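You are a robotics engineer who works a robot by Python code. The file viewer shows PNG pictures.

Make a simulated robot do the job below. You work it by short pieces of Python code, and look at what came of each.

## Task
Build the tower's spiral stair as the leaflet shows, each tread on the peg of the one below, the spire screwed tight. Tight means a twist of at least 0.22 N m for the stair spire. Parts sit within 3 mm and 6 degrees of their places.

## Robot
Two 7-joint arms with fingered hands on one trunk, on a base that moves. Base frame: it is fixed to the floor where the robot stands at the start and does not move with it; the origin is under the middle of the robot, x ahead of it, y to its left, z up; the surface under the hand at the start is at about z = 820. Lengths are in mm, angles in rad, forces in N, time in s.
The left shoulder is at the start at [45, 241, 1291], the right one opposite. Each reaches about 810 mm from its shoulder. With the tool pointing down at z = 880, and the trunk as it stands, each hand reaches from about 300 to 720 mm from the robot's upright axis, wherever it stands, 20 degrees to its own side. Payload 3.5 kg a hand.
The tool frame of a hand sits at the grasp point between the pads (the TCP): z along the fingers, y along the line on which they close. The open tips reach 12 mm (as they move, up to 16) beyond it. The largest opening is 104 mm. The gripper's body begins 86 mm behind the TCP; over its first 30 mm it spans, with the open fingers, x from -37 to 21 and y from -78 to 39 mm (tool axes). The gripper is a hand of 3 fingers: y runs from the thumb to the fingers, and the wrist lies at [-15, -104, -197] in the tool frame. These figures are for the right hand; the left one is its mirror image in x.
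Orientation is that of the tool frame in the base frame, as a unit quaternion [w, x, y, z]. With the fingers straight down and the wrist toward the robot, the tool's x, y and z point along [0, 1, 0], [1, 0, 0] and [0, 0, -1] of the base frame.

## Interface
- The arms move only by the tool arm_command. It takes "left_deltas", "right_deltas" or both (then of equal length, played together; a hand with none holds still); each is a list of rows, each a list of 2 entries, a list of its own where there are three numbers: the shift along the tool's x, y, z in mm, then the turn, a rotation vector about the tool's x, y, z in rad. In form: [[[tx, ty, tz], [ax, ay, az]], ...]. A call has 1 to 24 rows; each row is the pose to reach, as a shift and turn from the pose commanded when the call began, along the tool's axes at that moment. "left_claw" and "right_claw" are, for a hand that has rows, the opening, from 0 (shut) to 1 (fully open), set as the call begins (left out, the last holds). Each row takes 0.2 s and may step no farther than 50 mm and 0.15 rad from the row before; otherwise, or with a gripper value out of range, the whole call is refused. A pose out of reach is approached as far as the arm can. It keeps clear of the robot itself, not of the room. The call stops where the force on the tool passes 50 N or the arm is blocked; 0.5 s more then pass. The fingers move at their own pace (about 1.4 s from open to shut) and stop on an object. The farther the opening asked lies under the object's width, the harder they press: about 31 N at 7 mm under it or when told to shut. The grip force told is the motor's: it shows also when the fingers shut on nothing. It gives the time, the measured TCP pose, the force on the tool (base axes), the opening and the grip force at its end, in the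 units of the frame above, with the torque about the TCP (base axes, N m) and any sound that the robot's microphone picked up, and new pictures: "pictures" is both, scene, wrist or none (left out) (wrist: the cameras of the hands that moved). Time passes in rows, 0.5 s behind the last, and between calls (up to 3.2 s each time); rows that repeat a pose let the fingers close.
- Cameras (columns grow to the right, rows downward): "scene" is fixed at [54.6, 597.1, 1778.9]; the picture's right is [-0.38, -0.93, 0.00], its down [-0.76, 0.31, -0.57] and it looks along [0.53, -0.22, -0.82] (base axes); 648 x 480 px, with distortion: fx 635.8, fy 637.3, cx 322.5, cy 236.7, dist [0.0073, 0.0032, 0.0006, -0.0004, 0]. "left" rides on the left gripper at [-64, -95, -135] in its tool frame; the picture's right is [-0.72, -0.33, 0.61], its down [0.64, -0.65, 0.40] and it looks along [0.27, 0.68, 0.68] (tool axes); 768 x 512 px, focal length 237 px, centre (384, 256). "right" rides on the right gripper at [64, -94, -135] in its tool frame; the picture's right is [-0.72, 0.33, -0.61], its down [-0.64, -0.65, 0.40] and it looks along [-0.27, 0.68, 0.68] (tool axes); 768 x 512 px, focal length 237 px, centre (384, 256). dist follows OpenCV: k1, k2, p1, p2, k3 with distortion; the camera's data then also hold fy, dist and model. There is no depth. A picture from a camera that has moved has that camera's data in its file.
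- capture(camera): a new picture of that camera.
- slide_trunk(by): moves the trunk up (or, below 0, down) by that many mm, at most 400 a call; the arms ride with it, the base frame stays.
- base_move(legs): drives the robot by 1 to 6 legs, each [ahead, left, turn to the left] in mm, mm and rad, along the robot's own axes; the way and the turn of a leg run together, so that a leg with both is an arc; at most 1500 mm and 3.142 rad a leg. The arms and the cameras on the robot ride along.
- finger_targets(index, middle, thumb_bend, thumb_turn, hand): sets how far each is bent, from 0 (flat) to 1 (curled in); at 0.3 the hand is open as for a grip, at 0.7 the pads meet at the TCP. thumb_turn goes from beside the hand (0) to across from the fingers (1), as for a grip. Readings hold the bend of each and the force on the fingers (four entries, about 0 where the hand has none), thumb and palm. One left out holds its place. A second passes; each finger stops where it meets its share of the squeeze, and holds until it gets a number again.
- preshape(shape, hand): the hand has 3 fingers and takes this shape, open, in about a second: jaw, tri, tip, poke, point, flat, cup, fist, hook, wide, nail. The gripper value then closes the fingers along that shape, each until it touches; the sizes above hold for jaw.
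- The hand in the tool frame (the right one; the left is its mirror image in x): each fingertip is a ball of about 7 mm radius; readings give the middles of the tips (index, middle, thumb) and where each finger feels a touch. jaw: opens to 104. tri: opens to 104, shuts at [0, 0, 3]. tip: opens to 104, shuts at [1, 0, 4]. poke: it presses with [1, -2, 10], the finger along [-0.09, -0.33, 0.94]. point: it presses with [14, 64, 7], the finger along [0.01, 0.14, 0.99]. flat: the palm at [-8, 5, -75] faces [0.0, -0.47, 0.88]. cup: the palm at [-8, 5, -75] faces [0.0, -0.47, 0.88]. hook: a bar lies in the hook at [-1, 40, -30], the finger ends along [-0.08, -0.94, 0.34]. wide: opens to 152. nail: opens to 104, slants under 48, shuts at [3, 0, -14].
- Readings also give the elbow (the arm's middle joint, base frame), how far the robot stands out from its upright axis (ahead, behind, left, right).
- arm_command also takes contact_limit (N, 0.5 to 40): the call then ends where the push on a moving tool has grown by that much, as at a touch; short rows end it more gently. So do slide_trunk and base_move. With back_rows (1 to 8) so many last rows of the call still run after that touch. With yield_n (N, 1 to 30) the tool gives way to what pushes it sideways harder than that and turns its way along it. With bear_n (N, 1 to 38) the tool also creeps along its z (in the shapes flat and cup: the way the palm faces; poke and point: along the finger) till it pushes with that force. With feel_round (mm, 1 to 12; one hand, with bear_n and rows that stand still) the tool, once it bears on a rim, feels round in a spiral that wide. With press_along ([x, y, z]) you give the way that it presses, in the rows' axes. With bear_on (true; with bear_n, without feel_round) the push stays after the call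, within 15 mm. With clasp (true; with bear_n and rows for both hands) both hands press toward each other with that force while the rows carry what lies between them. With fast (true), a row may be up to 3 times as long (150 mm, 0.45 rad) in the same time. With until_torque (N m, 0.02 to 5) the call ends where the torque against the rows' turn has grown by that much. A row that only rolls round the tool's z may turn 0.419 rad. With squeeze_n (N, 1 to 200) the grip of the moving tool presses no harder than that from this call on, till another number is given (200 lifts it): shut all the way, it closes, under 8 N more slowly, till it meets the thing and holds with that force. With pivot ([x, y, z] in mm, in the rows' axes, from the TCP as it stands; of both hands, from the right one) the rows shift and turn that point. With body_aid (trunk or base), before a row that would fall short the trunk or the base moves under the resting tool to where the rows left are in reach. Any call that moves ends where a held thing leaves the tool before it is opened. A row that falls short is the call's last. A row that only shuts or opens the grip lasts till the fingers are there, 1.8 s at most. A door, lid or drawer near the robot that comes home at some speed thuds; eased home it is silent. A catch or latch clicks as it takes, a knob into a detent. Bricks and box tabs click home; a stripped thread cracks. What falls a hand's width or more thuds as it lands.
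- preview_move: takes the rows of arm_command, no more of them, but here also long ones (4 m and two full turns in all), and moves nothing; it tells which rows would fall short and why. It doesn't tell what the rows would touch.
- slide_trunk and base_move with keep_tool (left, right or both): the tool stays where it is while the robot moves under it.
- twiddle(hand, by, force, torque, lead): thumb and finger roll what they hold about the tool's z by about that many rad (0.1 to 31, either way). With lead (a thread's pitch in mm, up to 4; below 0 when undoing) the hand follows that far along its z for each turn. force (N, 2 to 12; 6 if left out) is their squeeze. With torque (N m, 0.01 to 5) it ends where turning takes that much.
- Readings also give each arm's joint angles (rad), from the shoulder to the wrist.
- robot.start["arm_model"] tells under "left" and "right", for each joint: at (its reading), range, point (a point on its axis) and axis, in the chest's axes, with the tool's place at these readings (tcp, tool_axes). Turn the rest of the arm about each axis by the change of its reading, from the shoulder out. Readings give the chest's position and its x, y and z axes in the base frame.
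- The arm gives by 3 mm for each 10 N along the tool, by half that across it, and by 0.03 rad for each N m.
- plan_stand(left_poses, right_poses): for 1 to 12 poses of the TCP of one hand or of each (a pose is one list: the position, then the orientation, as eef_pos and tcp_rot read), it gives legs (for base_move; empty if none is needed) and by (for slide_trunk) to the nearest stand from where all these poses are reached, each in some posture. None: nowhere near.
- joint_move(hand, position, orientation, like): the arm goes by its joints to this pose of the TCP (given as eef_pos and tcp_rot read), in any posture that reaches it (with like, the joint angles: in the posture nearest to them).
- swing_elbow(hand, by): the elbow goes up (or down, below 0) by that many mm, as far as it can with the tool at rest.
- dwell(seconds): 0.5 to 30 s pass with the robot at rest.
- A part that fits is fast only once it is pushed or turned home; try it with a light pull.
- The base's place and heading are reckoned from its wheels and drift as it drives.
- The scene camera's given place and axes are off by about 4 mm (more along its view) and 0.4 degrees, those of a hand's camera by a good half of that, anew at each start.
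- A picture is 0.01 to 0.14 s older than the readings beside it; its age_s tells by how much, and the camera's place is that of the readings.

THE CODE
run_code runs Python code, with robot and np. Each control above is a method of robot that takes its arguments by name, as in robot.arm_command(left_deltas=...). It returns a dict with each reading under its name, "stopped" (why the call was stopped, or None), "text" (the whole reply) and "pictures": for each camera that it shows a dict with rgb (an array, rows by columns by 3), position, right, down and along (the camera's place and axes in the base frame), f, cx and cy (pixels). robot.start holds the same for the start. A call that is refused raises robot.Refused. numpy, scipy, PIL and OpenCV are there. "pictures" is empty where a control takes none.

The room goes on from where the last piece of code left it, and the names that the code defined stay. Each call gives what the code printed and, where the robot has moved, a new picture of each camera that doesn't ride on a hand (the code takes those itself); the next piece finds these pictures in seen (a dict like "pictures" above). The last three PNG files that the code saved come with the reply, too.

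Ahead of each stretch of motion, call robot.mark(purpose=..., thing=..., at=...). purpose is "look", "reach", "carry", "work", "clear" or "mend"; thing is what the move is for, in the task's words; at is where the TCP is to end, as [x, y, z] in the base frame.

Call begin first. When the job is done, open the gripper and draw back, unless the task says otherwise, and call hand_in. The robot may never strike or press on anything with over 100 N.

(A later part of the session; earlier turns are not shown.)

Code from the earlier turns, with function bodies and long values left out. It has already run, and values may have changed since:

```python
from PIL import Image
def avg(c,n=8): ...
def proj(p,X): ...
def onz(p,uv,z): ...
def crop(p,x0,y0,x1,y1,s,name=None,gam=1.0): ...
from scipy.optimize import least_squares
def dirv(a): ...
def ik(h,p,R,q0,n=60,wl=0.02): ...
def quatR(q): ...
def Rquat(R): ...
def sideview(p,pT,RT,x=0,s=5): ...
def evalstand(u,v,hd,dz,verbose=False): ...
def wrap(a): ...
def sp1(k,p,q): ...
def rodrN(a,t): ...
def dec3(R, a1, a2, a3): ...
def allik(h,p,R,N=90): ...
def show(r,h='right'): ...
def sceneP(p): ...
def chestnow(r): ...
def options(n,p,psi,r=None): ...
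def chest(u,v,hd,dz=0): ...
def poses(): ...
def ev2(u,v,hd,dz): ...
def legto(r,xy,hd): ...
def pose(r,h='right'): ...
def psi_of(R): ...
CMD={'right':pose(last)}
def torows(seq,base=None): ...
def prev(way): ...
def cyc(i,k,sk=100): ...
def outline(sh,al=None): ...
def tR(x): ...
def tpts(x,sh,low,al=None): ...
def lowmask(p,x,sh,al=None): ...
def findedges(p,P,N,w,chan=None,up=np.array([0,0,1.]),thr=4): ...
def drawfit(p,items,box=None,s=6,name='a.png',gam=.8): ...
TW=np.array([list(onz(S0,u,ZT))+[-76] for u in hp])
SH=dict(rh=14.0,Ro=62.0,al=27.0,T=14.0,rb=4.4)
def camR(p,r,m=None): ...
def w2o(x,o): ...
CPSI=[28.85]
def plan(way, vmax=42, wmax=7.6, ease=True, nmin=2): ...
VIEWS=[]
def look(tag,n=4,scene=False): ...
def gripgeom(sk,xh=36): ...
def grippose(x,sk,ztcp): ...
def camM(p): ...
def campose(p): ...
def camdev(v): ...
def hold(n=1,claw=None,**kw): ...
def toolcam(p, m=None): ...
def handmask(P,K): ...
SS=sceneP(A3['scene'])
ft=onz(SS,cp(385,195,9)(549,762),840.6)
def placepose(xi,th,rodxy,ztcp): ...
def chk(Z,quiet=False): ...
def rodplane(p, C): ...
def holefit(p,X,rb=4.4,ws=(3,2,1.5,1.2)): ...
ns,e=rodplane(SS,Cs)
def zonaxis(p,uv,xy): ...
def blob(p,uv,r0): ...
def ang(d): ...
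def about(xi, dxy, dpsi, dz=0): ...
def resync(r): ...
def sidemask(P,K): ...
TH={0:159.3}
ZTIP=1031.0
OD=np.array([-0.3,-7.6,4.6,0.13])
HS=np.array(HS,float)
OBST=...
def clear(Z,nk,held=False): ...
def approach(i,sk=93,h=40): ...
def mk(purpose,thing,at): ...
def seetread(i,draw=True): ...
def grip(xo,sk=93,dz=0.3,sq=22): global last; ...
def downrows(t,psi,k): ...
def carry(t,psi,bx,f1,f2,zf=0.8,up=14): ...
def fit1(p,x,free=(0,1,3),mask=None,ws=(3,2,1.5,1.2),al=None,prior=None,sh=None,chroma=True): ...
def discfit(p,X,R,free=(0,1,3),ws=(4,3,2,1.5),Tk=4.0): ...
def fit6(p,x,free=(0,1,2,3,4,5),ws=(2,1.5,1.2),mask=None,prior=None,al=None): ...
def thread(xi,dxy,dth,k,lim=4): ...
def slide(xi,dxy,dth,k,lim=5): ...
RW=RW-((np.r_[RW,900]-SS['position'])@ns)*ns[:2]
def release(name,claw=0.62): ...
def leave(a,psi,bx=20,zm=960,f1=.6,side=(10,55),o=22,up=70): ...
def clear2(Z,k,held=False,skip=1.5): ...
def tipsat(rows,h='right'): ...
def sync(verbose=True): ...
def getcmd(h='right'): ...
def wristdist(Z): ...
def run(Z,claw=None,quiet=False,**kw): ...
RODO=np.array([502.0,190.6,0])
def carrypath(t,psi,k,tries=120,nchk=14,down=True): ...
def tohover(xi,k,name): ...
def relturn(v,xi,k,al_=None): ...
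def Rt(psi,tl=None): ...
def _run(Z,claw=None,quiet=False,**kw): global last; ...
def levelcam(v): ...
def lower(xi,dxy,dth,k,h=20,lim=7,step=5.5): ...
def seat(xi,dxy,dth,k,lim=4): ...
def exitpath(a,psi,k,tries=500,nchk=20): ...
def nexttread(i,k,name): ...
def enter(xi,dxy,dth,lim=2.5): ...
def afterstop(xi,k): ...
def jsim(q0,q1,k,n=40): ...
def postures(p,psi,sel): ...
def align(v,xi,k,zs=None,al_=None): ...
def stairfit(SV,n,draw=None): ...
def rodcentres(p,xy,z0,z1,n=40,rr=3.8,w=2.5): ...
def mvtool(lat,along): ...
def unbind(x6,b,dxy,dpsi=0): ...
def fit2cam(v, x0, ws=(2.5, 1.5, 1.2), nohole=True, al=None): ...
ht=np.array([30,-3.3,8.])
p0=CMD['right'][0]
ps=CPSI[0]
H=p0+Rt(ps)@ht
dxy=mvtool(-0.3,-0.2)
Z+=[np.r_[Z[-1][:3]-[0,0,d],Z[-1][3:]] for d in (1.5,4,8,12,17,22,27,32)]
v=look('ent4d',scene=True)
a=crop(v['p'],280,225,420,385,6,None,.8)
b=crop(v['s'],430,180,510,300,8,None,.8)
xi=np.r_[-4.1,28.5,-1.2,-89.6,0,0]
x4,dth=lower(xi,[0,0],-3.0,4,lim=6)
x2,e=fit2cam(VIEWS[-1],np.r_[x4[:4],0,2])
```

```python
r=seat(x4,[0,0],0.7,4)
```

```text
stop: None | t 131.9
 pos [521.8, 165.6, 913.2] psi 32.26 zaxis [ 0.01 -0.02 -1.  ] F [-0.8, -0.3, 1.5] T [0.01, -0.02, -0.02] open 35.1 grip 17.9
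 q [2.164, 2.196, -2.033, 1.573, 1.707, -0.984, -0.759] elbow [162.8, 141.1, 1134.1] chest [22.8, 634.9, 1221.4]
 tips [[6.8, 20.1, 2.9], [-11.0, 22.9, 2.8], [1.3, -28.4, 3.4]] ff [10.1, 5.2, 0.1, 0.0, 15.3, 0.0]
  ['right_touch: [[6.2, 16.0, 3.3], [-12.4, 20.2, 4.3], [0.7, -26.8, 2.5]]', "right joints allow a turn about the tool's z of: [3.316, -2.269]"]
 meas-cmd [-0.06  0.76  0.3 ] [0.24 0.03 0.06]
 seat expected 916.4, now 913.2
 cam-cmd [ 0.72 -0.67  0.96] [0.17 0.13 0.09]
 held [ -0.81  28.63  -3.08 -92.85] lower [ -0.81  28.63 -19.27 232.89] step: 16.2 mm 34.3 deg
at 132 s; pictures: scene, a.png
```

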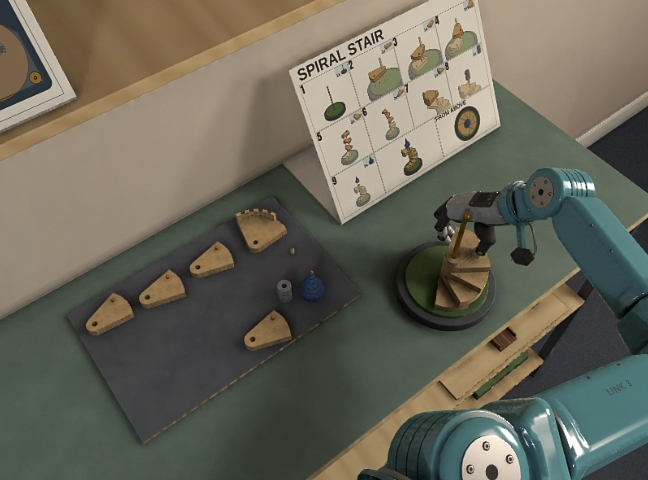

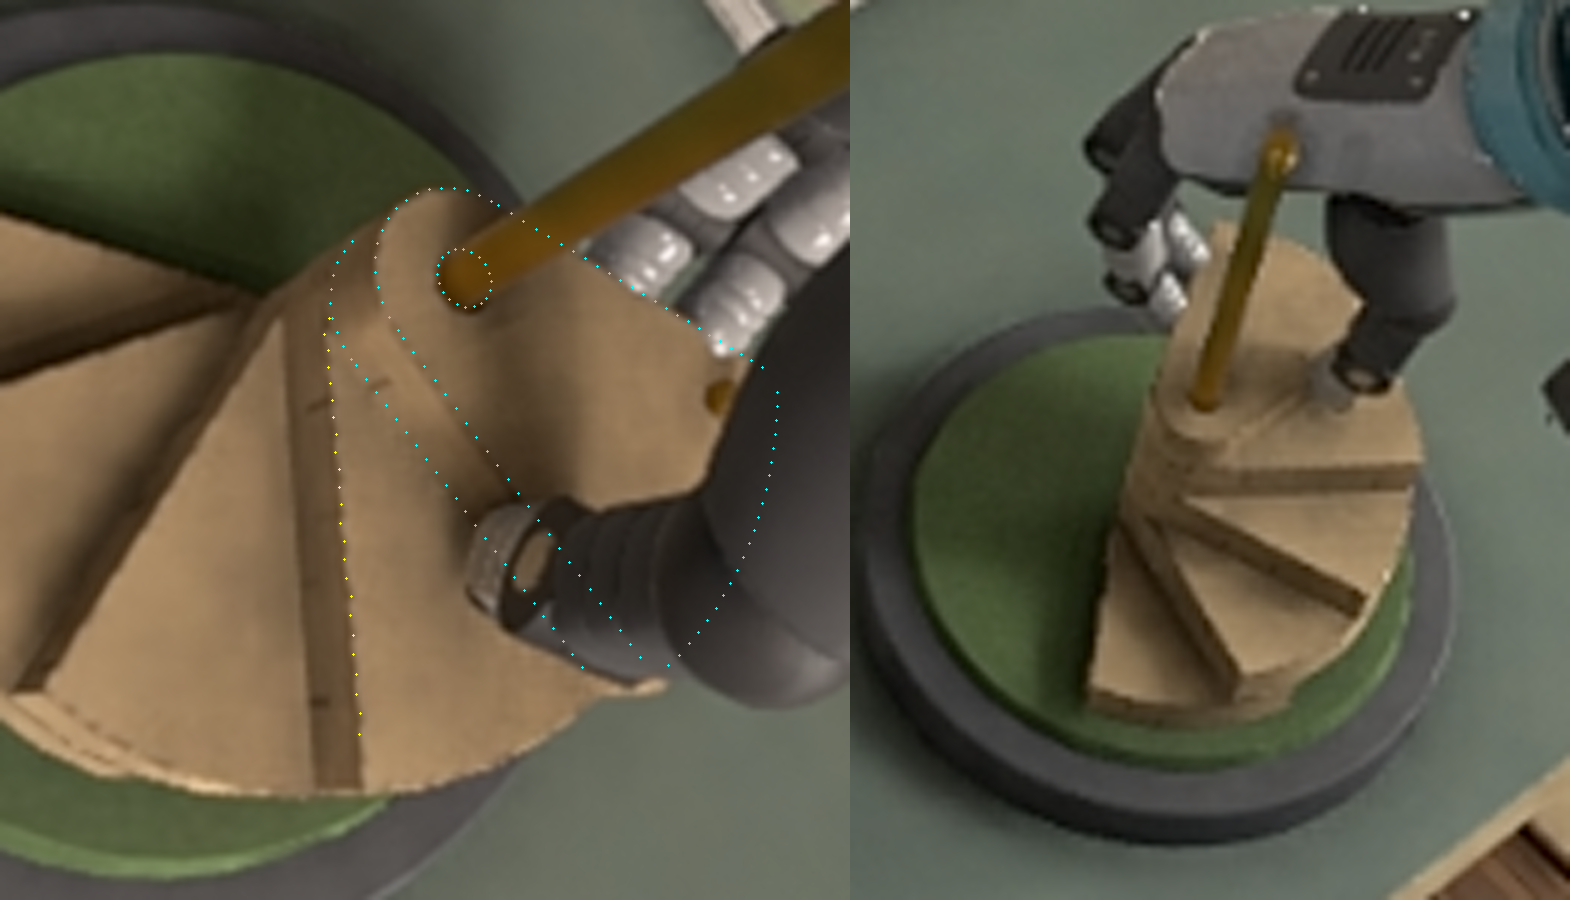

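```python
DISC0=discfit(SS,ft,71.07,free=(0,1))[0]; RW0=RW.copy(); ns0=ns.copy()
def rebase(SV):
    global RW,RODO,ns,ft
    X,e,n,E=discfit(SV,np.r_[DISC0[:2]+RW-RW0,840.6],71.07,free=(0,1),ws=(2.5,2,1.5))
    new=RW0+X[:2]-DISC0[:2]; d=new-RW; print(' base now',new,'shift',d,'e %.2f n %d'%(e,n))
    RW=new; RODO=RODO+np.r_[d,0]; ft=np.r_[RW,840.6]
    ax=np.array([0,0,1.])-ns0*ns0[2]; n_=np.cross(np.r_[RW,900]-SV['position'],ax); ns=n_/np.linalg.norm(n_)*np.sign(n_@ns0)
for tag in ['hov3','hov4','ent4','ent4d','low4','seat4']:
    S_=sceneP([q for q in VIEWS if q['tag']==tag][-1]['s']); print(tag,discfit(S_,np.r_[DISC0[:2],840.6],71.07,free=(0,1),ws=(2.5,2,1.5))[0][:2]-DISC0[:2])
SV=sceneP(VIEWS[-1]['s']); rebase(SV)
x,inf=fit6(SV,np.r_[RW,854.6+56+1,301.8],(2,3),ws=(2.5,1.5,1.2),mask=lambda P,K:K<2); print(x,inf['med'],'nominal z',854.6+56)
drawfit(SV,[(inf['uv'],(0,255,255))],s=14);
```

```text
hov3 [-0.1   0.17]
hov4 [-0.13  0.03]
ent4 [-0.19  0.04]
ent4d [-0.13 -1.18]
low4 [ 0.01 -1.21]
seat4 [-0.02 -1.58]
 base now [501.86 192.92] shift [-0.02 -1.58] e 0.34 n 71
[501.86 192.92 910.11 300.71   0.     0.  ] 0.08807155012625692 nominal z 910.6
at 132 s; pictures: a.png
```

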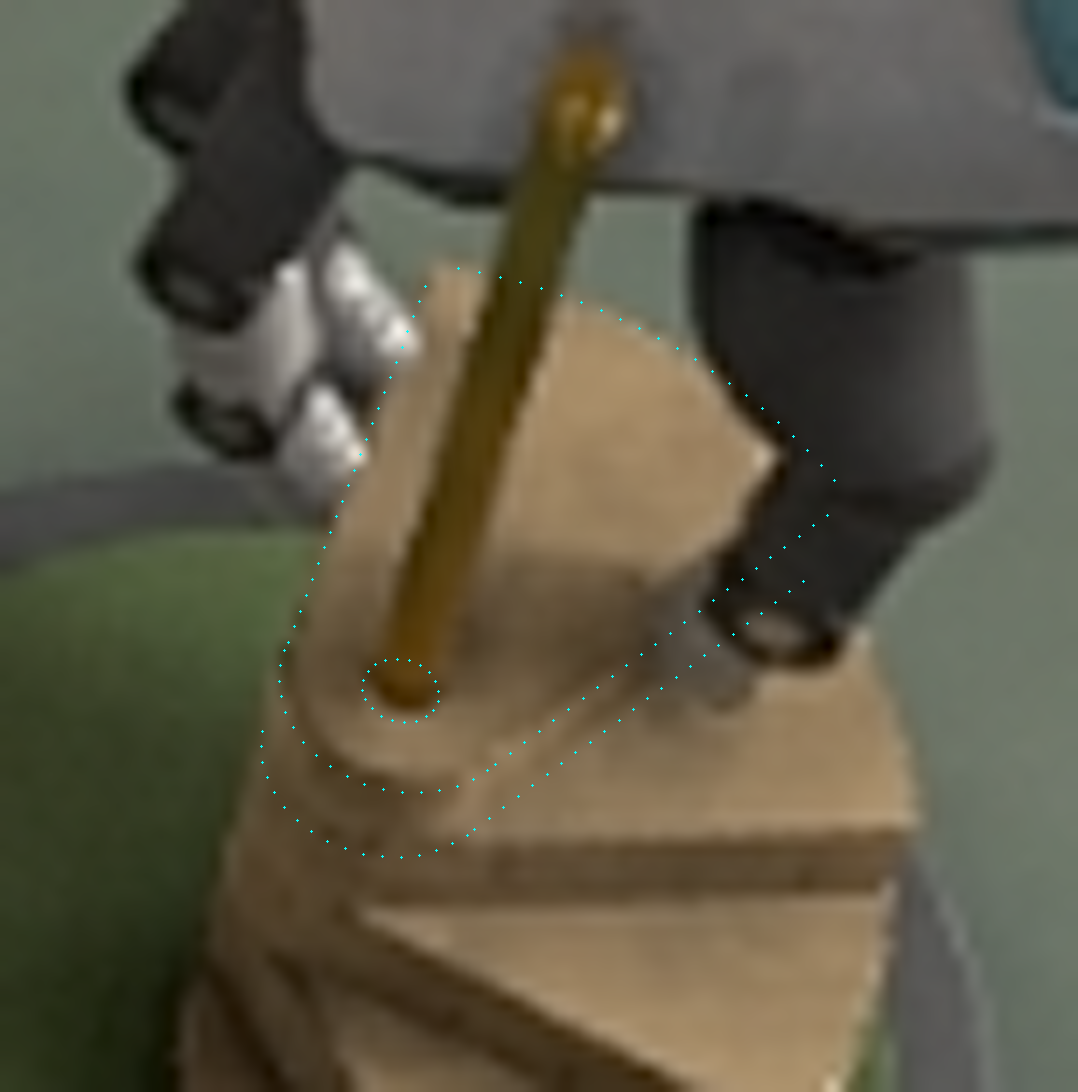

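```python
import inspect
print(OBST); print(TW); print(OD)
S=avg('scene',2); Image.fromarray(np.clip(S['rgb'],0,255).astype(np.uint8)).resize((1296,960),Image.BICUBIC).save('a.png')
```

```text
{'spire': (array([577.54, 404.22,   4.6 ]), 23, 893), 'sleeve': (array([584.83, 451.33,   4.6 ]), 13, 864), 'landing': (array([735.14, 447.77,   4.6 ]), 45, 860)}
[[522.34 537.01 836.1  -79.73]
 [496.37 632.11 836.1  -71.06]
 [470.39 727.22 836.1  -74.72]
 [605.88 559.83 836.1  -79.19]
 [579.91 655.02 836.1  -73.68]
 [554.02 750.15 836.1  -72.  ]
 [689.41 582.82 836.1  -77.13]
 [663.35 677.93 836.1  -76.66]
 [646.42 769.8  836.1  -66.59]]
[-1.8  -7.6   4.6   0.13]
at 132 s; pictures: a.png
```

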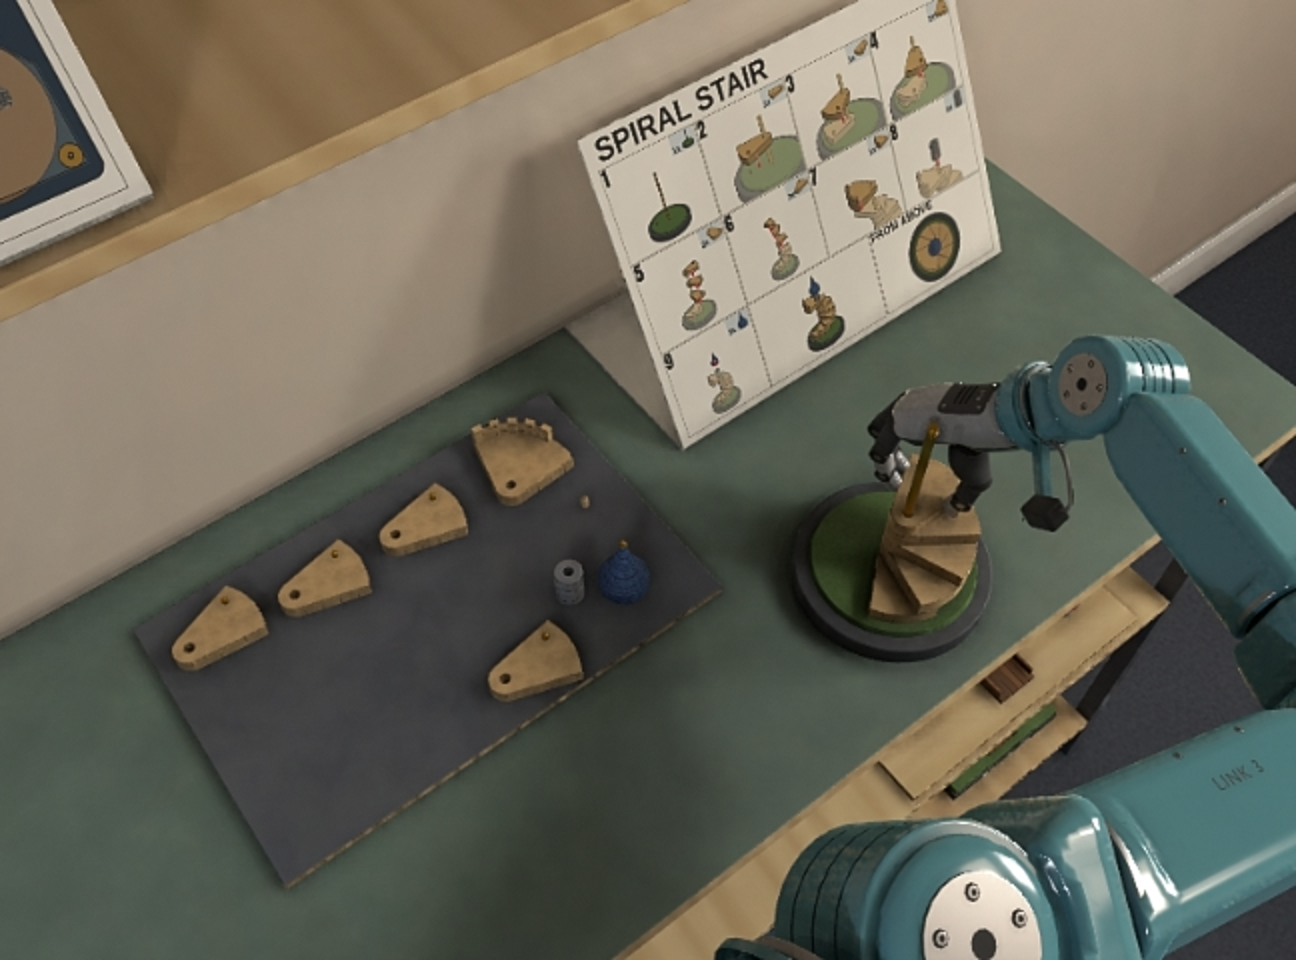

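```python
TH[4]=300.9
for i in (0,6,7,8):
    a,psi=approach(i); options(f't{i}',a,psi)
a,psi=approach(8); Z=exitpath(a,psi,5)
print(Z)
print(HS)
```

```text
t0 A 28 0.23 [ 0.27  1.31 -0.56  2.23 -2.64  1.15 -1.91] [ 368.  106. 1131.]
t0 B 35 0.29 [ 1.74  1.39 -2.19  2.23  0.48 -0.99  1.55] [ 409.  111. 1207.]
t6 A 33 0.67 [ 1.58  1.02 -1.89  1.46 -2.19  0.72 -2.09] [ 494.  182. 1191.]
t6 B 51 1.05 [ 1.32  1.04 -1.5   1.46  0.89 -0.84  0.92] [ 483.  177. 1157.]
t6 C 4 0.14 [ 0.98 -0.25  1.    1.46  2.72  1.29  2.42] [ 484.  482. 1038.]
t7 A 27 0.6 [ 1.63  0.8  -1.96  1.47 -2.26  0.82 -1.85] [ 532.  237. 1195.]
t7 B 46 1.01 [ 1.37  0.84 -1.56  1.47  0.79 -0.97  1.12] [ 519.  227. 1150.]
t7 C 6 0.1 [ 0.82 -0.3   0.62  1.47  2.74  1.29  2.77] [ 449.  497. 1011.]
t8 A 28 0.66 [ 1.54  0.59 -1.82  1.29 -2.2   0.82 -2.05] [ 554.  298. 1174.]
t8 B 45 1.0 [ 1.35  0.6  -1.49  1.29  0.82 -0.95  0.94] [ 543.  292. 1134.]
t8 C 4 0.07 [ 0.85 -0.3   0.43  1.29  2.79  1.25  2.86] [ 455.  503. 1020.]
116 clear paths; taking cost 969 18 rows {'rod': 13, 'stair': 14, 'spire': 45, 'sleeve': 70, 'landing': 82, 'shelf': 126, 'leaf': 102} wrist 391
[[522.73 163.18 934.82  32.2   -1.07]
 [551.28 163.89 960.41  31.75  -0.53]
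 [580.05 182.85 965.29  30.88  -0.  ]
 [588.59 221.88 963.85  30.4   -0.  ]
 [593.84 261.52 962.23  30.04  -0.  ]
 [598.29 301.26 960.43  29.72  -0.  ]
 [603.24 340.92 958.34  29.39  -0.  ]
 [609.68 380.34 955.79  29.03  -0.  ]
 [615.83 419.79 952.92  28.67  -0.  ]
 [621.65 459.25 949.58  28.33  -0.  ]
 [627.22 498.68 945.62  28.    -0.  ]
 [632.6  538.06 940.83  27.69  -0.  ]
 [637.85 577.3  935.01  27.39  -0.  ]
 [643.04 616.34 927.85  27.12  -0.  ]
 [648.22 655.02 919.01  26.88  -0.  ]
 [653.48 693.13 907.96  26.68  -0.  ]
 [657.2  719.33 890.79  26.57  -0.  ]
 [658.61 729.25 881.    26.54  -0.  ]]
[[   6.   40.    3.    9.]
 [ -11.   40.    3.    9.]
 [   0.  -40.    3.    9.]
 [   6.   55.  -20.   11.]
 [ -11.   55.  -20.   11.]
 [   0.  -48.  -20.   13.]
 [   5.   55.  -48.   14.]
 [ -15.   55.  -48.   14.]
 [   0.  -28.  -58.   24.]
 [   2.   25.  -75.   20.]
 [ -18.   25.  -75.   20.]
 [   0.  -10. -100.   22.]
 [ -18.  -10. -100.   22.]
 [ -10.  -50. -125.   38.]
 [ -15.  -70. -155.   48.]
 [ -15. -104. -197.   62.]
 [  64.  -94. -135.   24.]
 [  40.  -92. -150.   20.]]
at 132 s; pictures: scene
```

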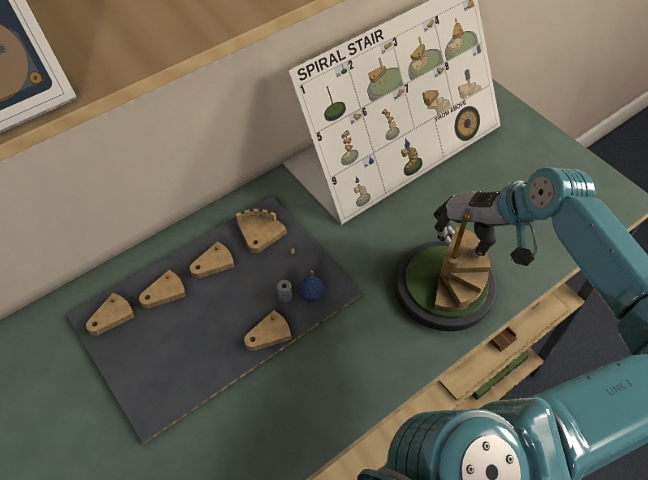

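```python
release('fifth tread')
a,psi=approach(8); mk('reach','sixth tread',a-[0,0,40]); r=run(Z,claw=0.66)
xo=seetread(8)
SV=sceneP(avg('scene',2)); rebase(SV); print(stairfit(SV,5,'b.png'))
```

```text
meas-cmd [ 0.04  0.36 -0.2 ] [ 0.19 -0.07  0.06]
 released: open 63.2 F [0.2, 0.3, 0.1] [0.0, 0.2, 0.1, 0.0, 0.0, 0.1]
stop: None | t 137.4
 pos [658.2, 730.2, 881.2] psi 26.66 zaxis [-0.  0. -1.] F [0.1, 0.3, -0.8] T [-0.01, 0.02, 0.01] open 67.2 grip 0.1
 q [1.639, 0.548, -2.005, 1.272, 1.016, -0.73, 1.159] elbow [456.6, 443.9, 1197.8] chest [21.5, 635.8, 1222.6]
 tips [[5.7, 41.8, 3.9], [-11.0, 41.3, 3.7], [0.1, -42.0, 2.4]] ff [0.0, 0.0, 0.0, 0.0, 0.0, 0.0]
  ["right joints allow a turn about the tool's z of: [1.222, -0.349]"]
 meas-cmd [-0.41  0.95  0.2 ] [0.16 0.04 0.12]
 cam-cmd [-0.84  1.63  2.2 ] [0.04 0.14 0.03]
 tread [644.89 761.05 840.98 -66.36] diff [ 0.54 -1.32  0.28  0.1 ] med 0.10 n 99
 base now [501.72 193.44] shift [-0.15  0.52] e 0.41 n 71
[158.81 196.63 232.01 266.35 300.65]
at 137 s; pictures: scene, a.png, b.png
```

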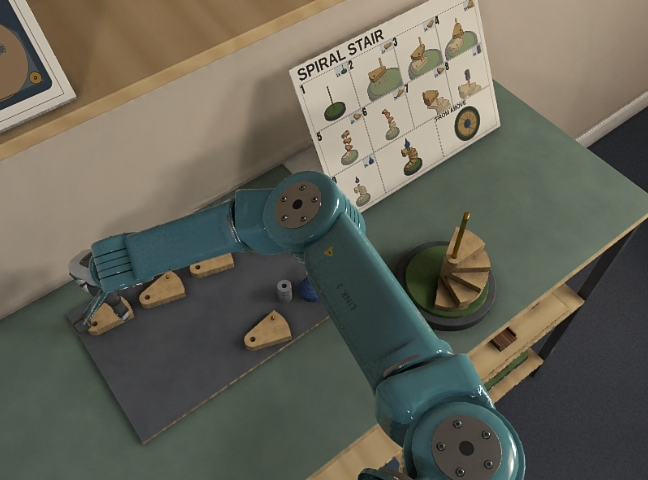

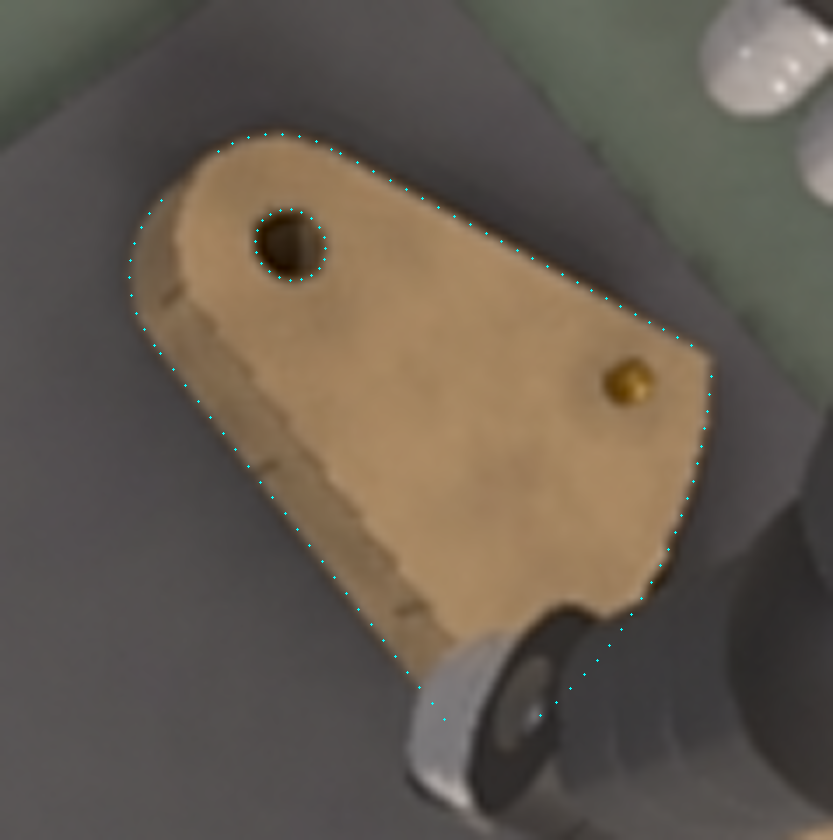

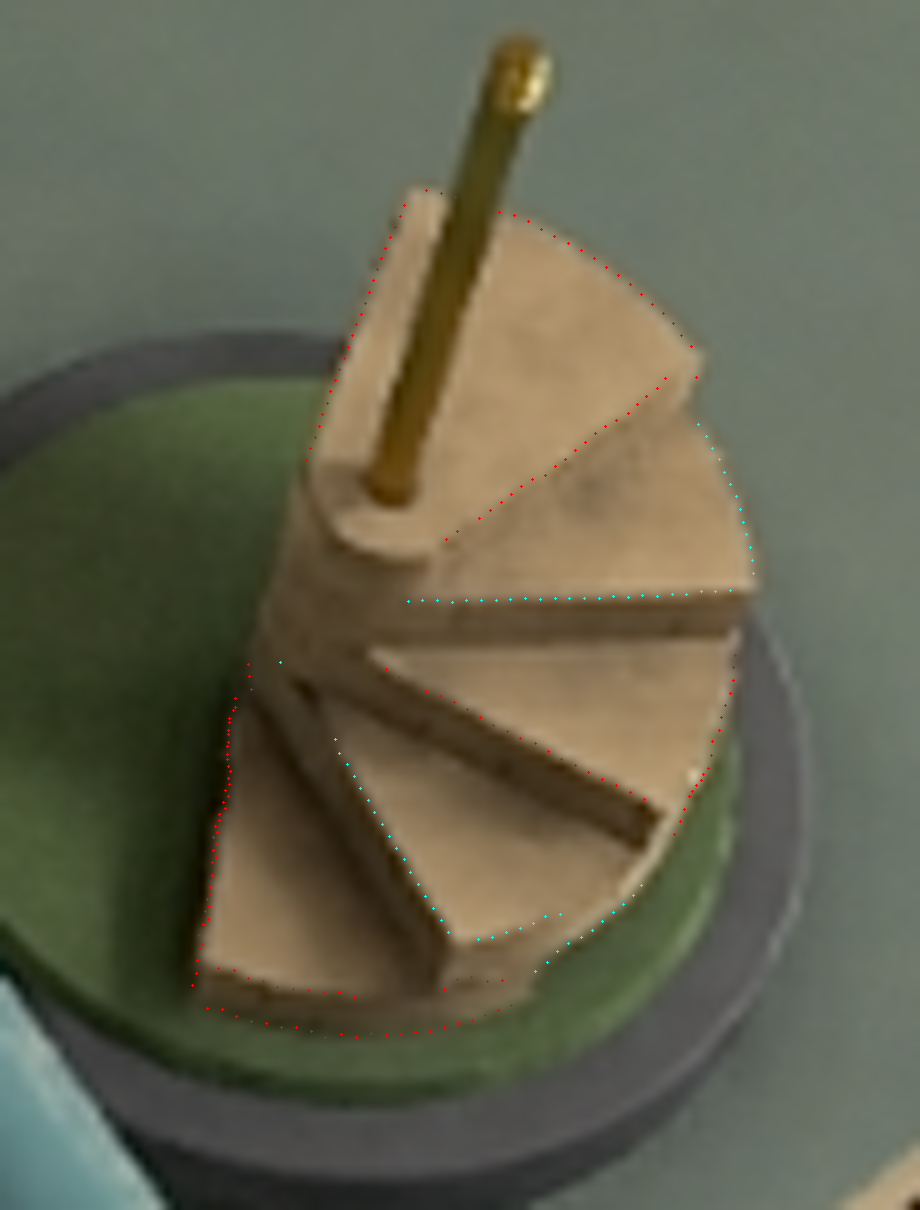

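```python
TH[4]=300.7
xi=grip(xo,dz=0.3,sq=21)
th=TH[4]+36; th-=360*np.round((th-xi[3]-33)/360)
t,psi=placepose(xi,th,RODO,ZTIP+14-xi[2]+8.5); print(t,psi)
options('hover',t,psi); options('seat',np.r_[t[:2],930],psi)
Z=carrypath(t,psi,5)
```

```text
meas-cmd [-0.61 -0.86 -0.48] [0.16 0.04 0.02]
 F [0.1, -1.1, -0.2] [0.1, 0.0, 0.0, 0.0, 0.1, 0.0]
stop: None | t 140.5
 pos [658.6, 727.1, 841.2] psi 26.66 zaxis [ 0.  0. -1.] F [-0.9, -1.1, 0.3] T [-0.04, -0.03, -0.02] open 40.3 grip 21.6
 q [1.567, 0.513, -2.033, 1.194, 0.967, -0.654, 1.199] elbow [453.4, 457.7, 1179.1] chest [21.4, 635.2, 1221.5]
 tips [[5.9, 24.6, 3.7], [-11.3, 29.0, 4.3], [1.4, -30.2, 2.5]] ff [11.5, 7.8, 0.1, 0.1, 18.7, 0.1]
  ['right_mean force: [-0.01, 0.02, 0.06]', 'right_touch: [[5.8, 20.8, 4.2], [-12.3, 24.9, 3.8], [-1.2, -25.2, 3.4]]', "right joints allow a turn about the tool's z of: [1.222, -0.175]"]
 meas-cmd [-0.61 -0.86 -0.08] [ 0.2  -0.12  0.02]
 in hand [  1.22  36.04  -0.46 -94.57   0.     0.  ] med 0.12 n 78
 6dof [  1.1   36.1   -0.25 -94.77  -0.26  -0.46]
[ 535.58  176.82 1053.96] 71.27011061854304
hover A 22 0.3 [-0.25  2.26 -1.11  1.19 -2.57 -1.37 -2.25] [ 391.  151. 1375.]
hover B 52 0.63 [ 0.9   1.93 -1.1   1.19 -0.57  1.37  1.57] [ 283.   83. 1287.]
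hover C 22 0.54 [ 1.33  1.87 -1.28  1.19  2.32 -1.47 -1.44] [ 276.   77. 1249.]
seat A 23 0.48 [-0.65  2.08 -0.9   1.14 -2.37 -1.25 -2.45] [ 426.  135. 1299.]
seat B 62 0.78 [ 1.13  1.78 -1.58  1.14 -0.5   1.16  1.37] [ 304.   78. 1237.]
seat C 31 0.53 [ 1.91  1.83 -2.04  1.14  2.3  -1.28 -1.61] [ 286.   77. 1195.]
116 clear paths; taking 18 rows {'rod': 9, 'stair': 119, 'spire': 97, 'sleeve': 115, 'landing': 131, 'shelf': 95, 'leaf': 174} wrist 380
at 140 s; pictures: scene, a.png
```

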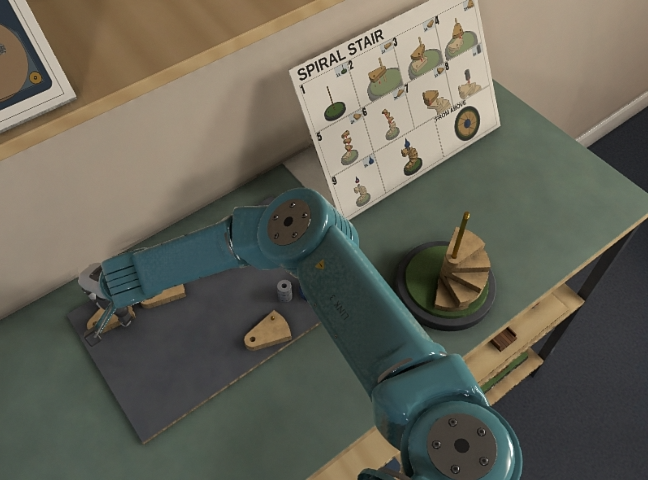

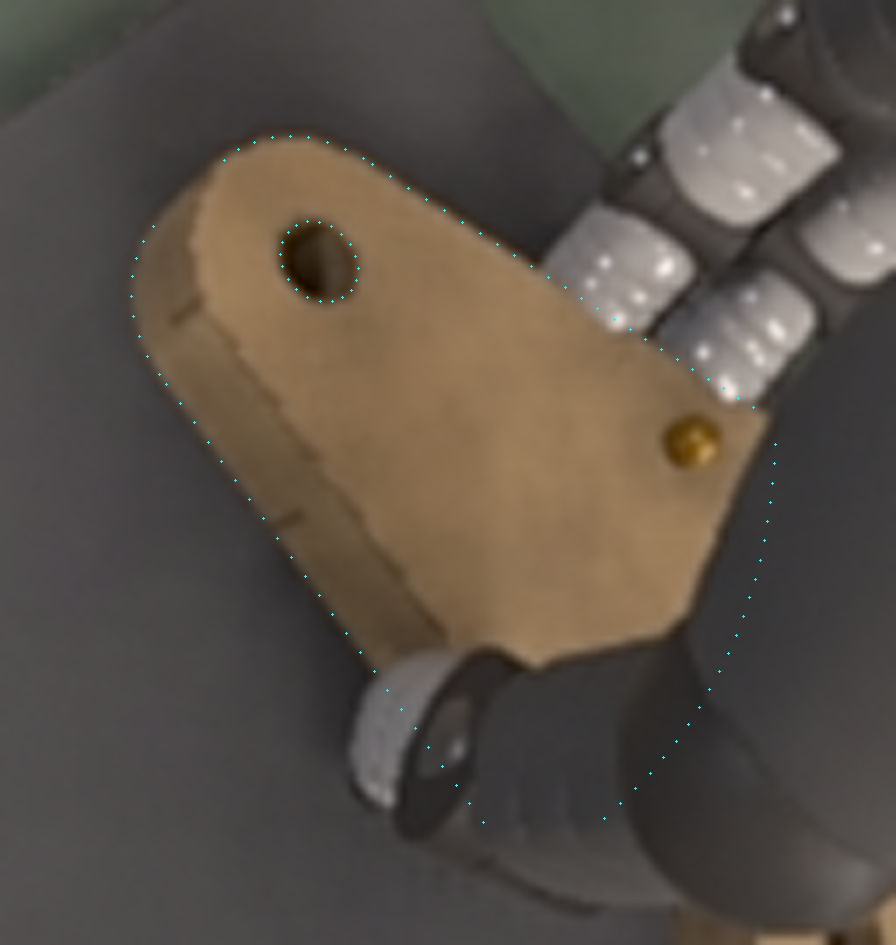

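```python
xi,al=tohover(xi,5,'sixth tread')
```

```text
[ 535.58  176.82 1053.96] 71.27011061854304
116 clear paths; taking 18 rows {'rod': 9, 'stair': 119, 'spire': 99, 'sleeve': 117, 'landing': 136, 'shelf': 92, 'leaf': 181} wrist 388
stop: None | t 144.5
 pos [535.1, 177.0, 1053.6] psi 71.11 zaxis [-0. -0. -1.] F [-1.4, -0.9, -1.2] T [-0.02, -0.03, -0.05] open 39.2 grip 21.2
 q [2.328, 1.868, -1.801, 1.204, 1.899, -1.719, -1.285] elbow [257.9, 149.2, 1177.6] chest [20.8, 634.8, 1222.6]
 tips [[6.7, 25.3, 4.9], [-10.6, 28.3, 3.8], [1.4, -30.2, 2.5]] ff [11.2, 8.2, 0.0, 0.1, 18.8, 0.0]
  ['right_touch: [[6.4, 21.0, 4.0], [-11.5, 24.4, 3.7], [-0.9, -25.6, 3.2]]', "right joints allow a turn about the tool's z of: [2.793, -0.524]"]
 meas-cmd [-0.48  0.18 -0.36] [-0.23  0.04 -0.16]
 cam-cmd [ 1.63  0.06 -0.  ] [-0.26 -0.05 -0.14]
 in hand [  0.04  35.61  -0.1  -93.87  -0.87   0.02] med 0.07 | rod n=40 e=0.04 nz 0.0015
 LATERAL 0.73 | along by disc 1.13, by top tread -0.17 (biases removed) | turn by hand camera -1.07
 scene: hole r 4.45 e 0.04 off 0.94 | outline off 0.90 med 0.17 n 123 | rod shift [-0.21 -0.08 -0.01]
   weights lat -0.11 along 0.99 -> ALONG 0.98 (outline) 1.03 (hole); by height: lat 1.22 along 0.69
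   top tread [502.91 194.33 910.6  298.83] med 0.18 held 338.33 TURN by scene -3.51
at 145 s; pictures: scene, a.png
```

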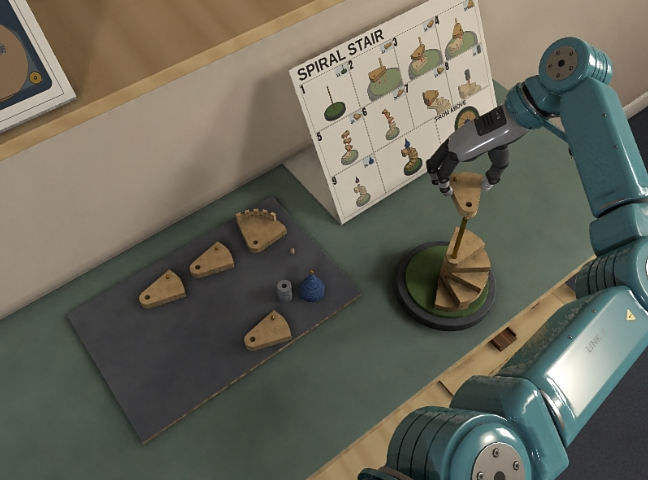

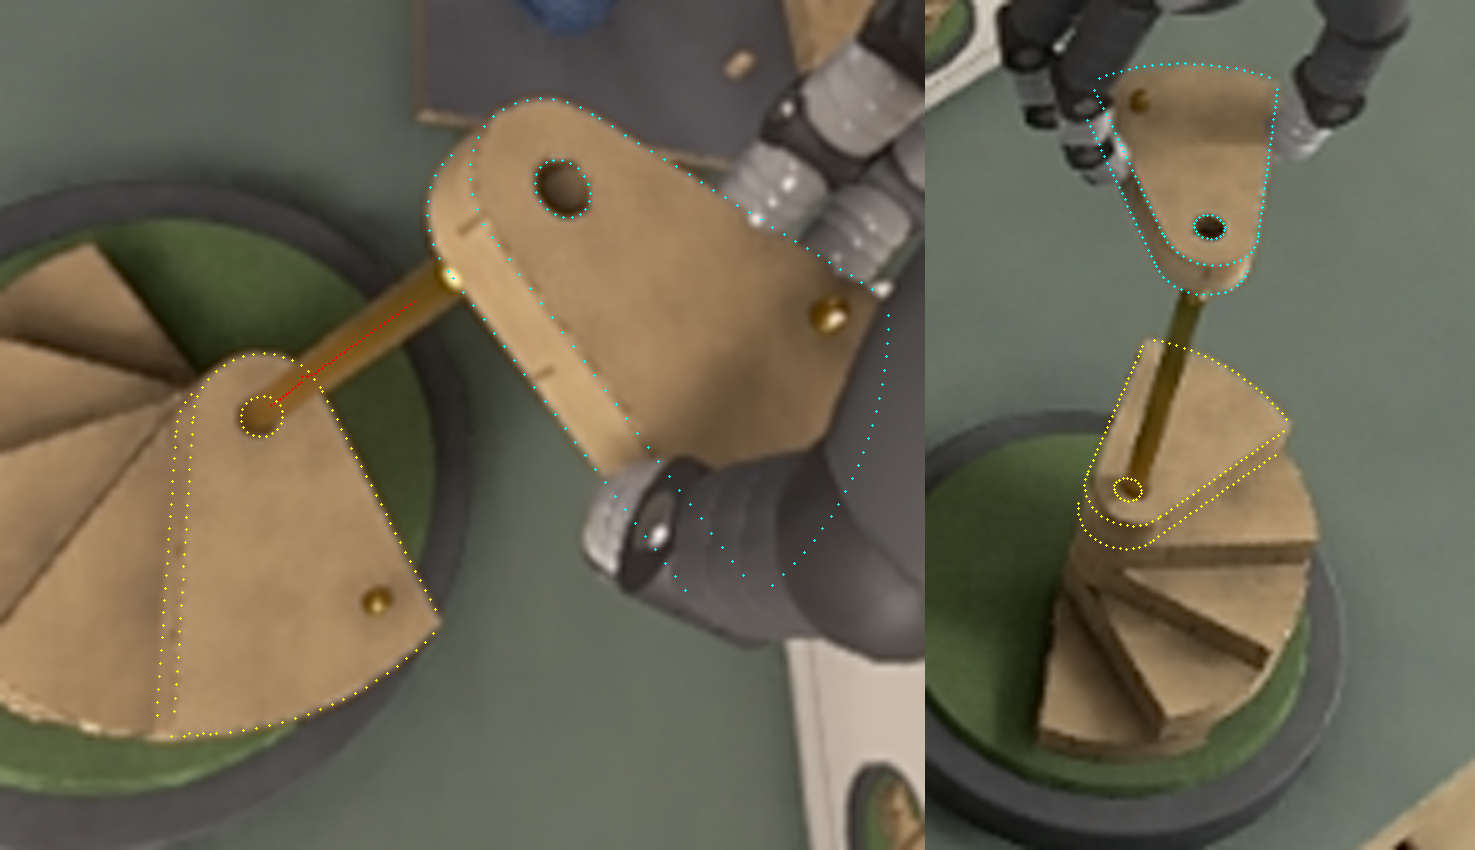

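```python
print(mvtool(0.8,0.9), al['mv'](0.9))
ok=enter(xi,mvtool(0.8,0.9),-1.0); print(ok)
```

```text
[ 0.1 -1.2] [ 0.06 -1.16]
stop: None | t 146.9
 pos [535.9, 175.7, 1031.6] psi 70.08 zaxis [ 0. -0. -1.] F [-0.4, 0.1, -0.1] T [-0.02, 0.0, -0.03] open 39.2 grip 21.0
 q [2.314, 1.89, -1.854, 1.211, 1.911, -1.656, -1.307] elbow [251.0, 150.1, 1173.5] chest [20.8, 634.8, 1222.6]
 tips [[6.7, 25.3, 4.9], [-10.6, 28.3, 3.8], [1.4, -30.2, 2.5]] ff [11.3, 7.9, 0.0, 0.0, 18.7, 0.0]
  ['right_touch: [[6.2, 21.1, 4.1], [-12.8, 24.1, 4.7], [-1.4, -25.0, 2.7]]', "right joints allow a turn about the tool's z of: [2.793, -0.873]"]
 meas-cmd [0.42 0.67 0.5 ] [-0.25 -0.07 -0.19]
 entry at 1044.1
True
at 147 s; pictures: scene
```

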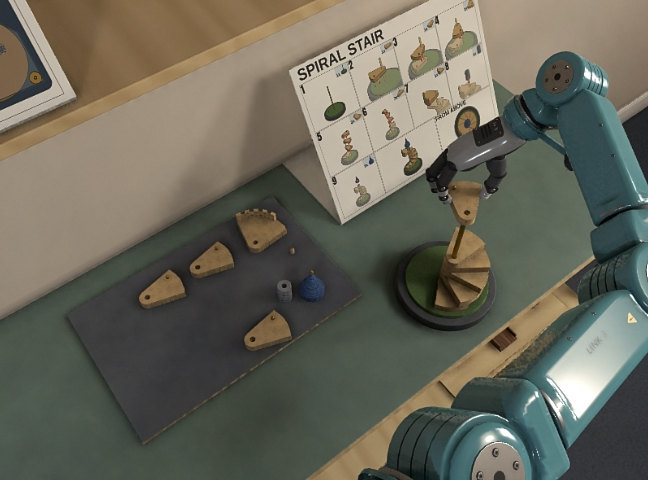

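```python
x4,dth=lower(xi,[0,0],0,5); print(x4,dth)
```

```text
stop: None | t 150.8
 pos [535.5, 175.3, 949.5] psi 70.19 zaxis [-0. -0. -1.] F [0.1, 0.0, -0.7] T [-0.03, -0.01, -0.01] open 39.2 grip 21.4
 q [2.33, 1.923, -2.117, 1.178, 1.988, -1.457, -1.452] elbow [246.6, 151.5, 1160.2] chest [23.2, 635.1, 1222.1]
 tips [[6.7, 25.3, 4.9], [-10.6, 28.3, 3.8], [2.3, -29.1, 3.4]] ff [11.1, 8.4, 0.0, 0.0, 19.0, 0.0]
  ['right_touch: [[5.6, 20.0, 3.9], [-11.3, 23.7, 5.2], [0.3, -25.6, 2.7]]', "right joints allow a turn about the tool's z of: [4.189, -1.571]"]
 meas-cmd [0.02 0.27 0.2 ] [-0.11  0.02 -0.08]
 cam-cmd [ 1.66 -0.77 -0.3 ] [-0.26 -0.06 -0.15]
 6dof [ -1.5   36.09   3.94 -98.39  -5.31  -5.05]
 in hand [  0.36  35.5   -0.1  -95.15] by own peg -95.68 r 46.9 | top tread [  0.28  35.6  -34.1  230.75] med 0.30 turn needed: outline 1.90 peg 2.43; by record 1.58
[  0.36  35.5   -0.1  -95.15   0.     0.  ] 2.166216240580411
at 151 s; pictures: scene, a.png
```

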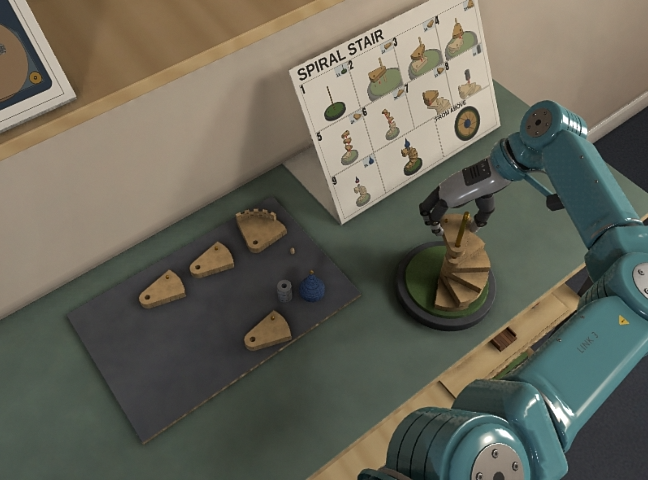

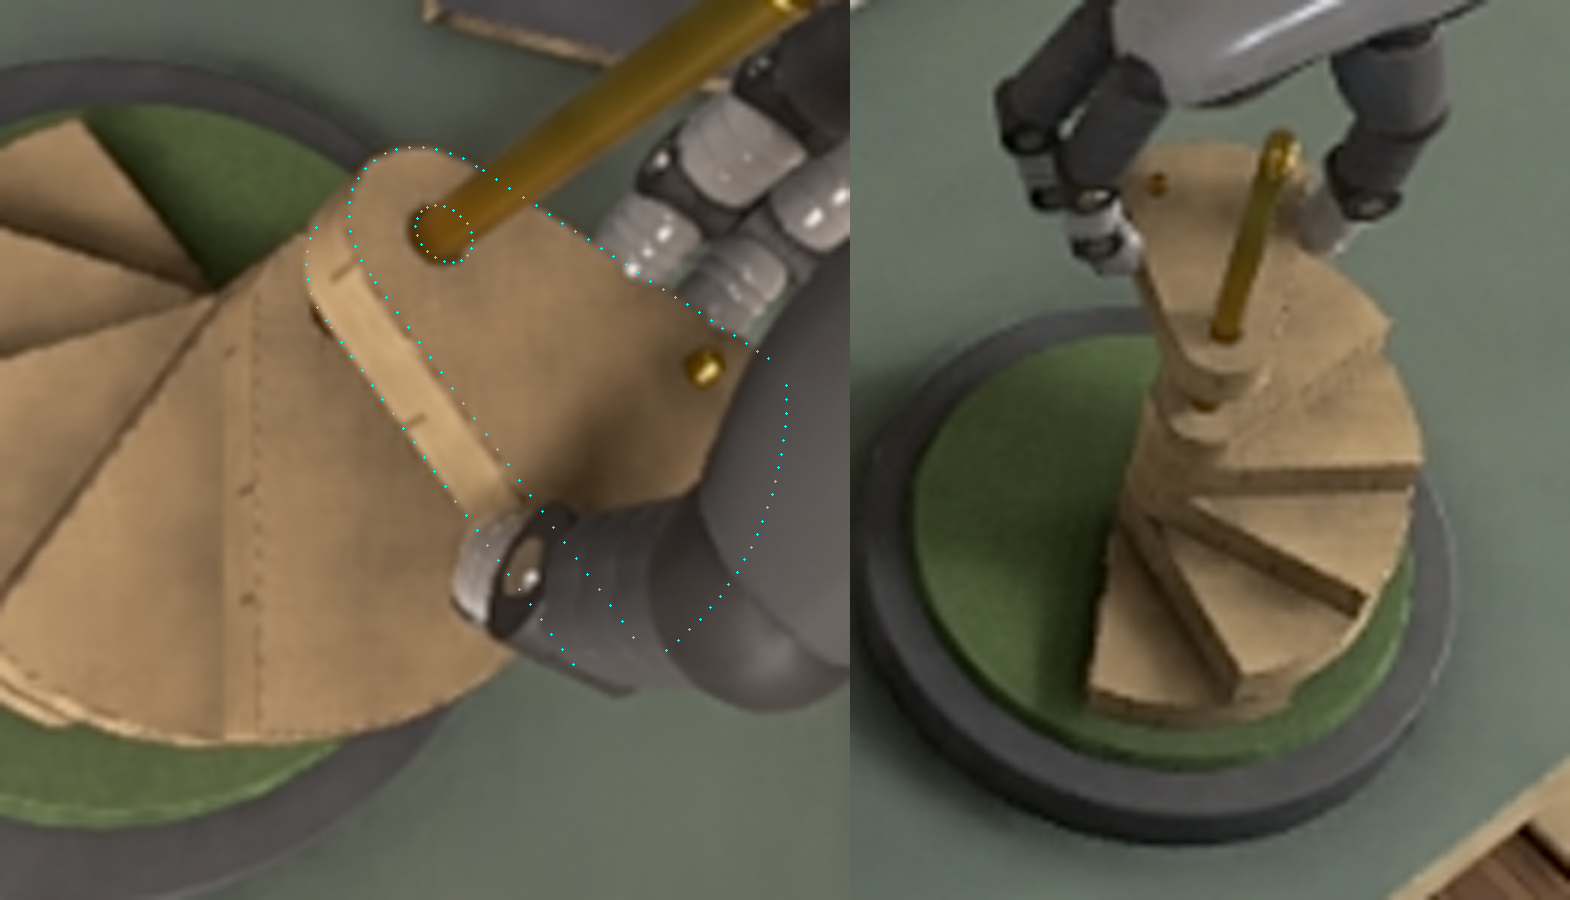

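```python
v=VIEWS[-1]; SV=sceneP(v['s']); cz=v['cmd'][0][2]
x0=np.r_[RW,cz-OD[2],CPSI[0]-95.2+360]
xs,inf=fit6(SV,x0,(2,3),ws=(2.5,1.5,1.2),mask=lambda P,K:(K==0)|(K==1)|(K==3)); print(xs,inf['med'],inf['n'])
u,_=blob(SV,proj(SV,xs[:3]+tR(xs)@(48*dirv(18)+[0,0,3]))[0],3); own=onz(SV,u,xs[2]+3); print(own,ang(own-xs[:3])-18,np.hypot(*(own-xs[:3])[:2]))
drawfit(SV,[(inf['uv'],(0,255,255)),(inf['e'],(255,0,0)),(u[None],(0,255,0))],s=12)
```

```text
[501.72 193.44 946.4  332.83   0.     0.  ] 0.2081606883573196 63
[548.2  188.44 949.4 ] -24.149181366884694 46.748510093529795
at 151 s; pictures: a.png
```

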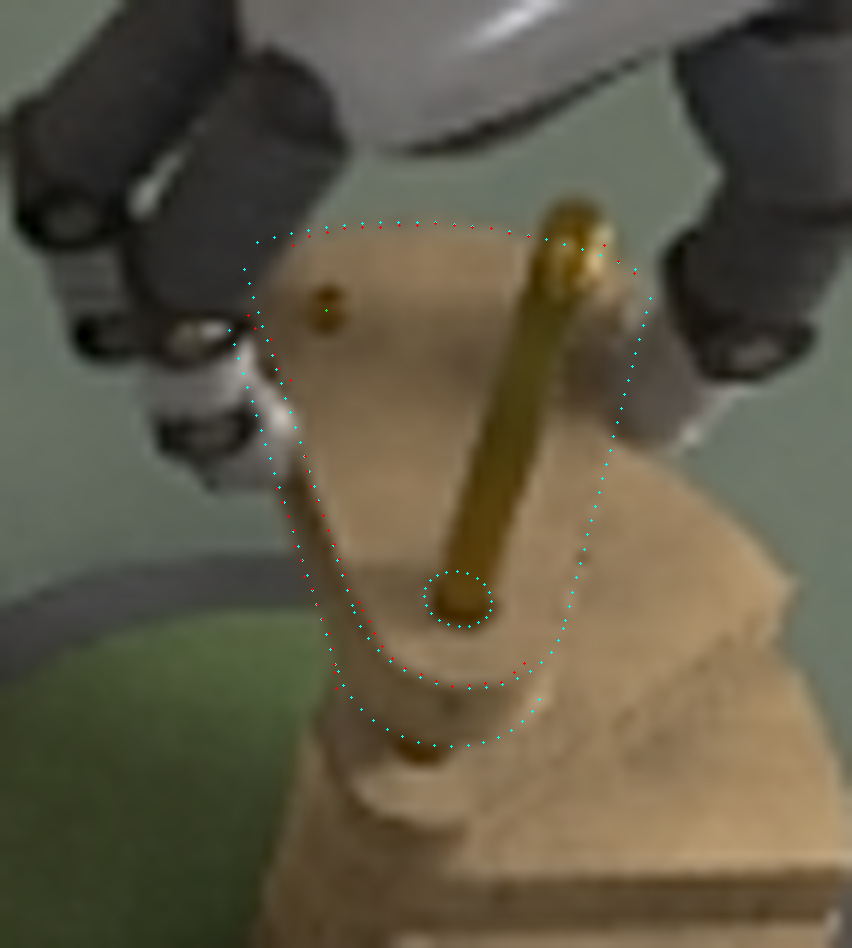

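```python
r=seat(x4,[0,0],1.6,5)
```

```text
stop: stopped in row 12 (right hand): the force on the tool changed by as much as was asked; the commanded pose now lies on the row's line, as far along as the tool got | t 153.9
 pos [536.3, 175.7, 929.8] psi 71.81 zaxis [-0. -0. -1.] F [0.3, 1.1, 1.1] T [0.01, 0.03, -0.01] open 39.3 grip 21.1
 q [2.353, 1.904, -2.222, 1.134, 2.037, -1.419, -1.527] elbow [250.7, 154.4, 1159.2] chest [23.0, 635.3, 1222.1]
 tips [[6.7, 25.3, 4.9], [-10.6, 28.3, 3.8], [0.8, -29.6, 2.7]] ff [11.4, 8.7, 0.0, 0.1, 19.3, 0.0]
  ['right_touch: [[6.6, 19.8, 3.8], [-12.1, 23.3, 4.4], [-1.1, -25.5, 2.5]]', "right joints allow a turn about the tool's z of: [4.189, -1.396]", "stopped in row 12 (right hand): the force on the tool changed by as much as was asked; the commanded pose now lies on the row's line, as far along as the tool got"]
 meas-cmd [ 0.49 -0.26  4.  ] [-0.11  0.02 -0.06]
 sync: moved [0.28 0.04 2.2 ] psi 71.87 -> 71.88 tilt [ 0.02 -0.03 -0.  ]
 seat expected 929.3, now 929.8
 cam-cmd [ 0.16 -0.51  1.44] [-0.18  0.13 -0.07]
 held [  1.92  34.94  -0.63 -96.59] lower [  1.92  34.94 -11.44 227.61] step: 10.8 mm 35.8 deg
at 154 s; pictures: scene, a.png
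```

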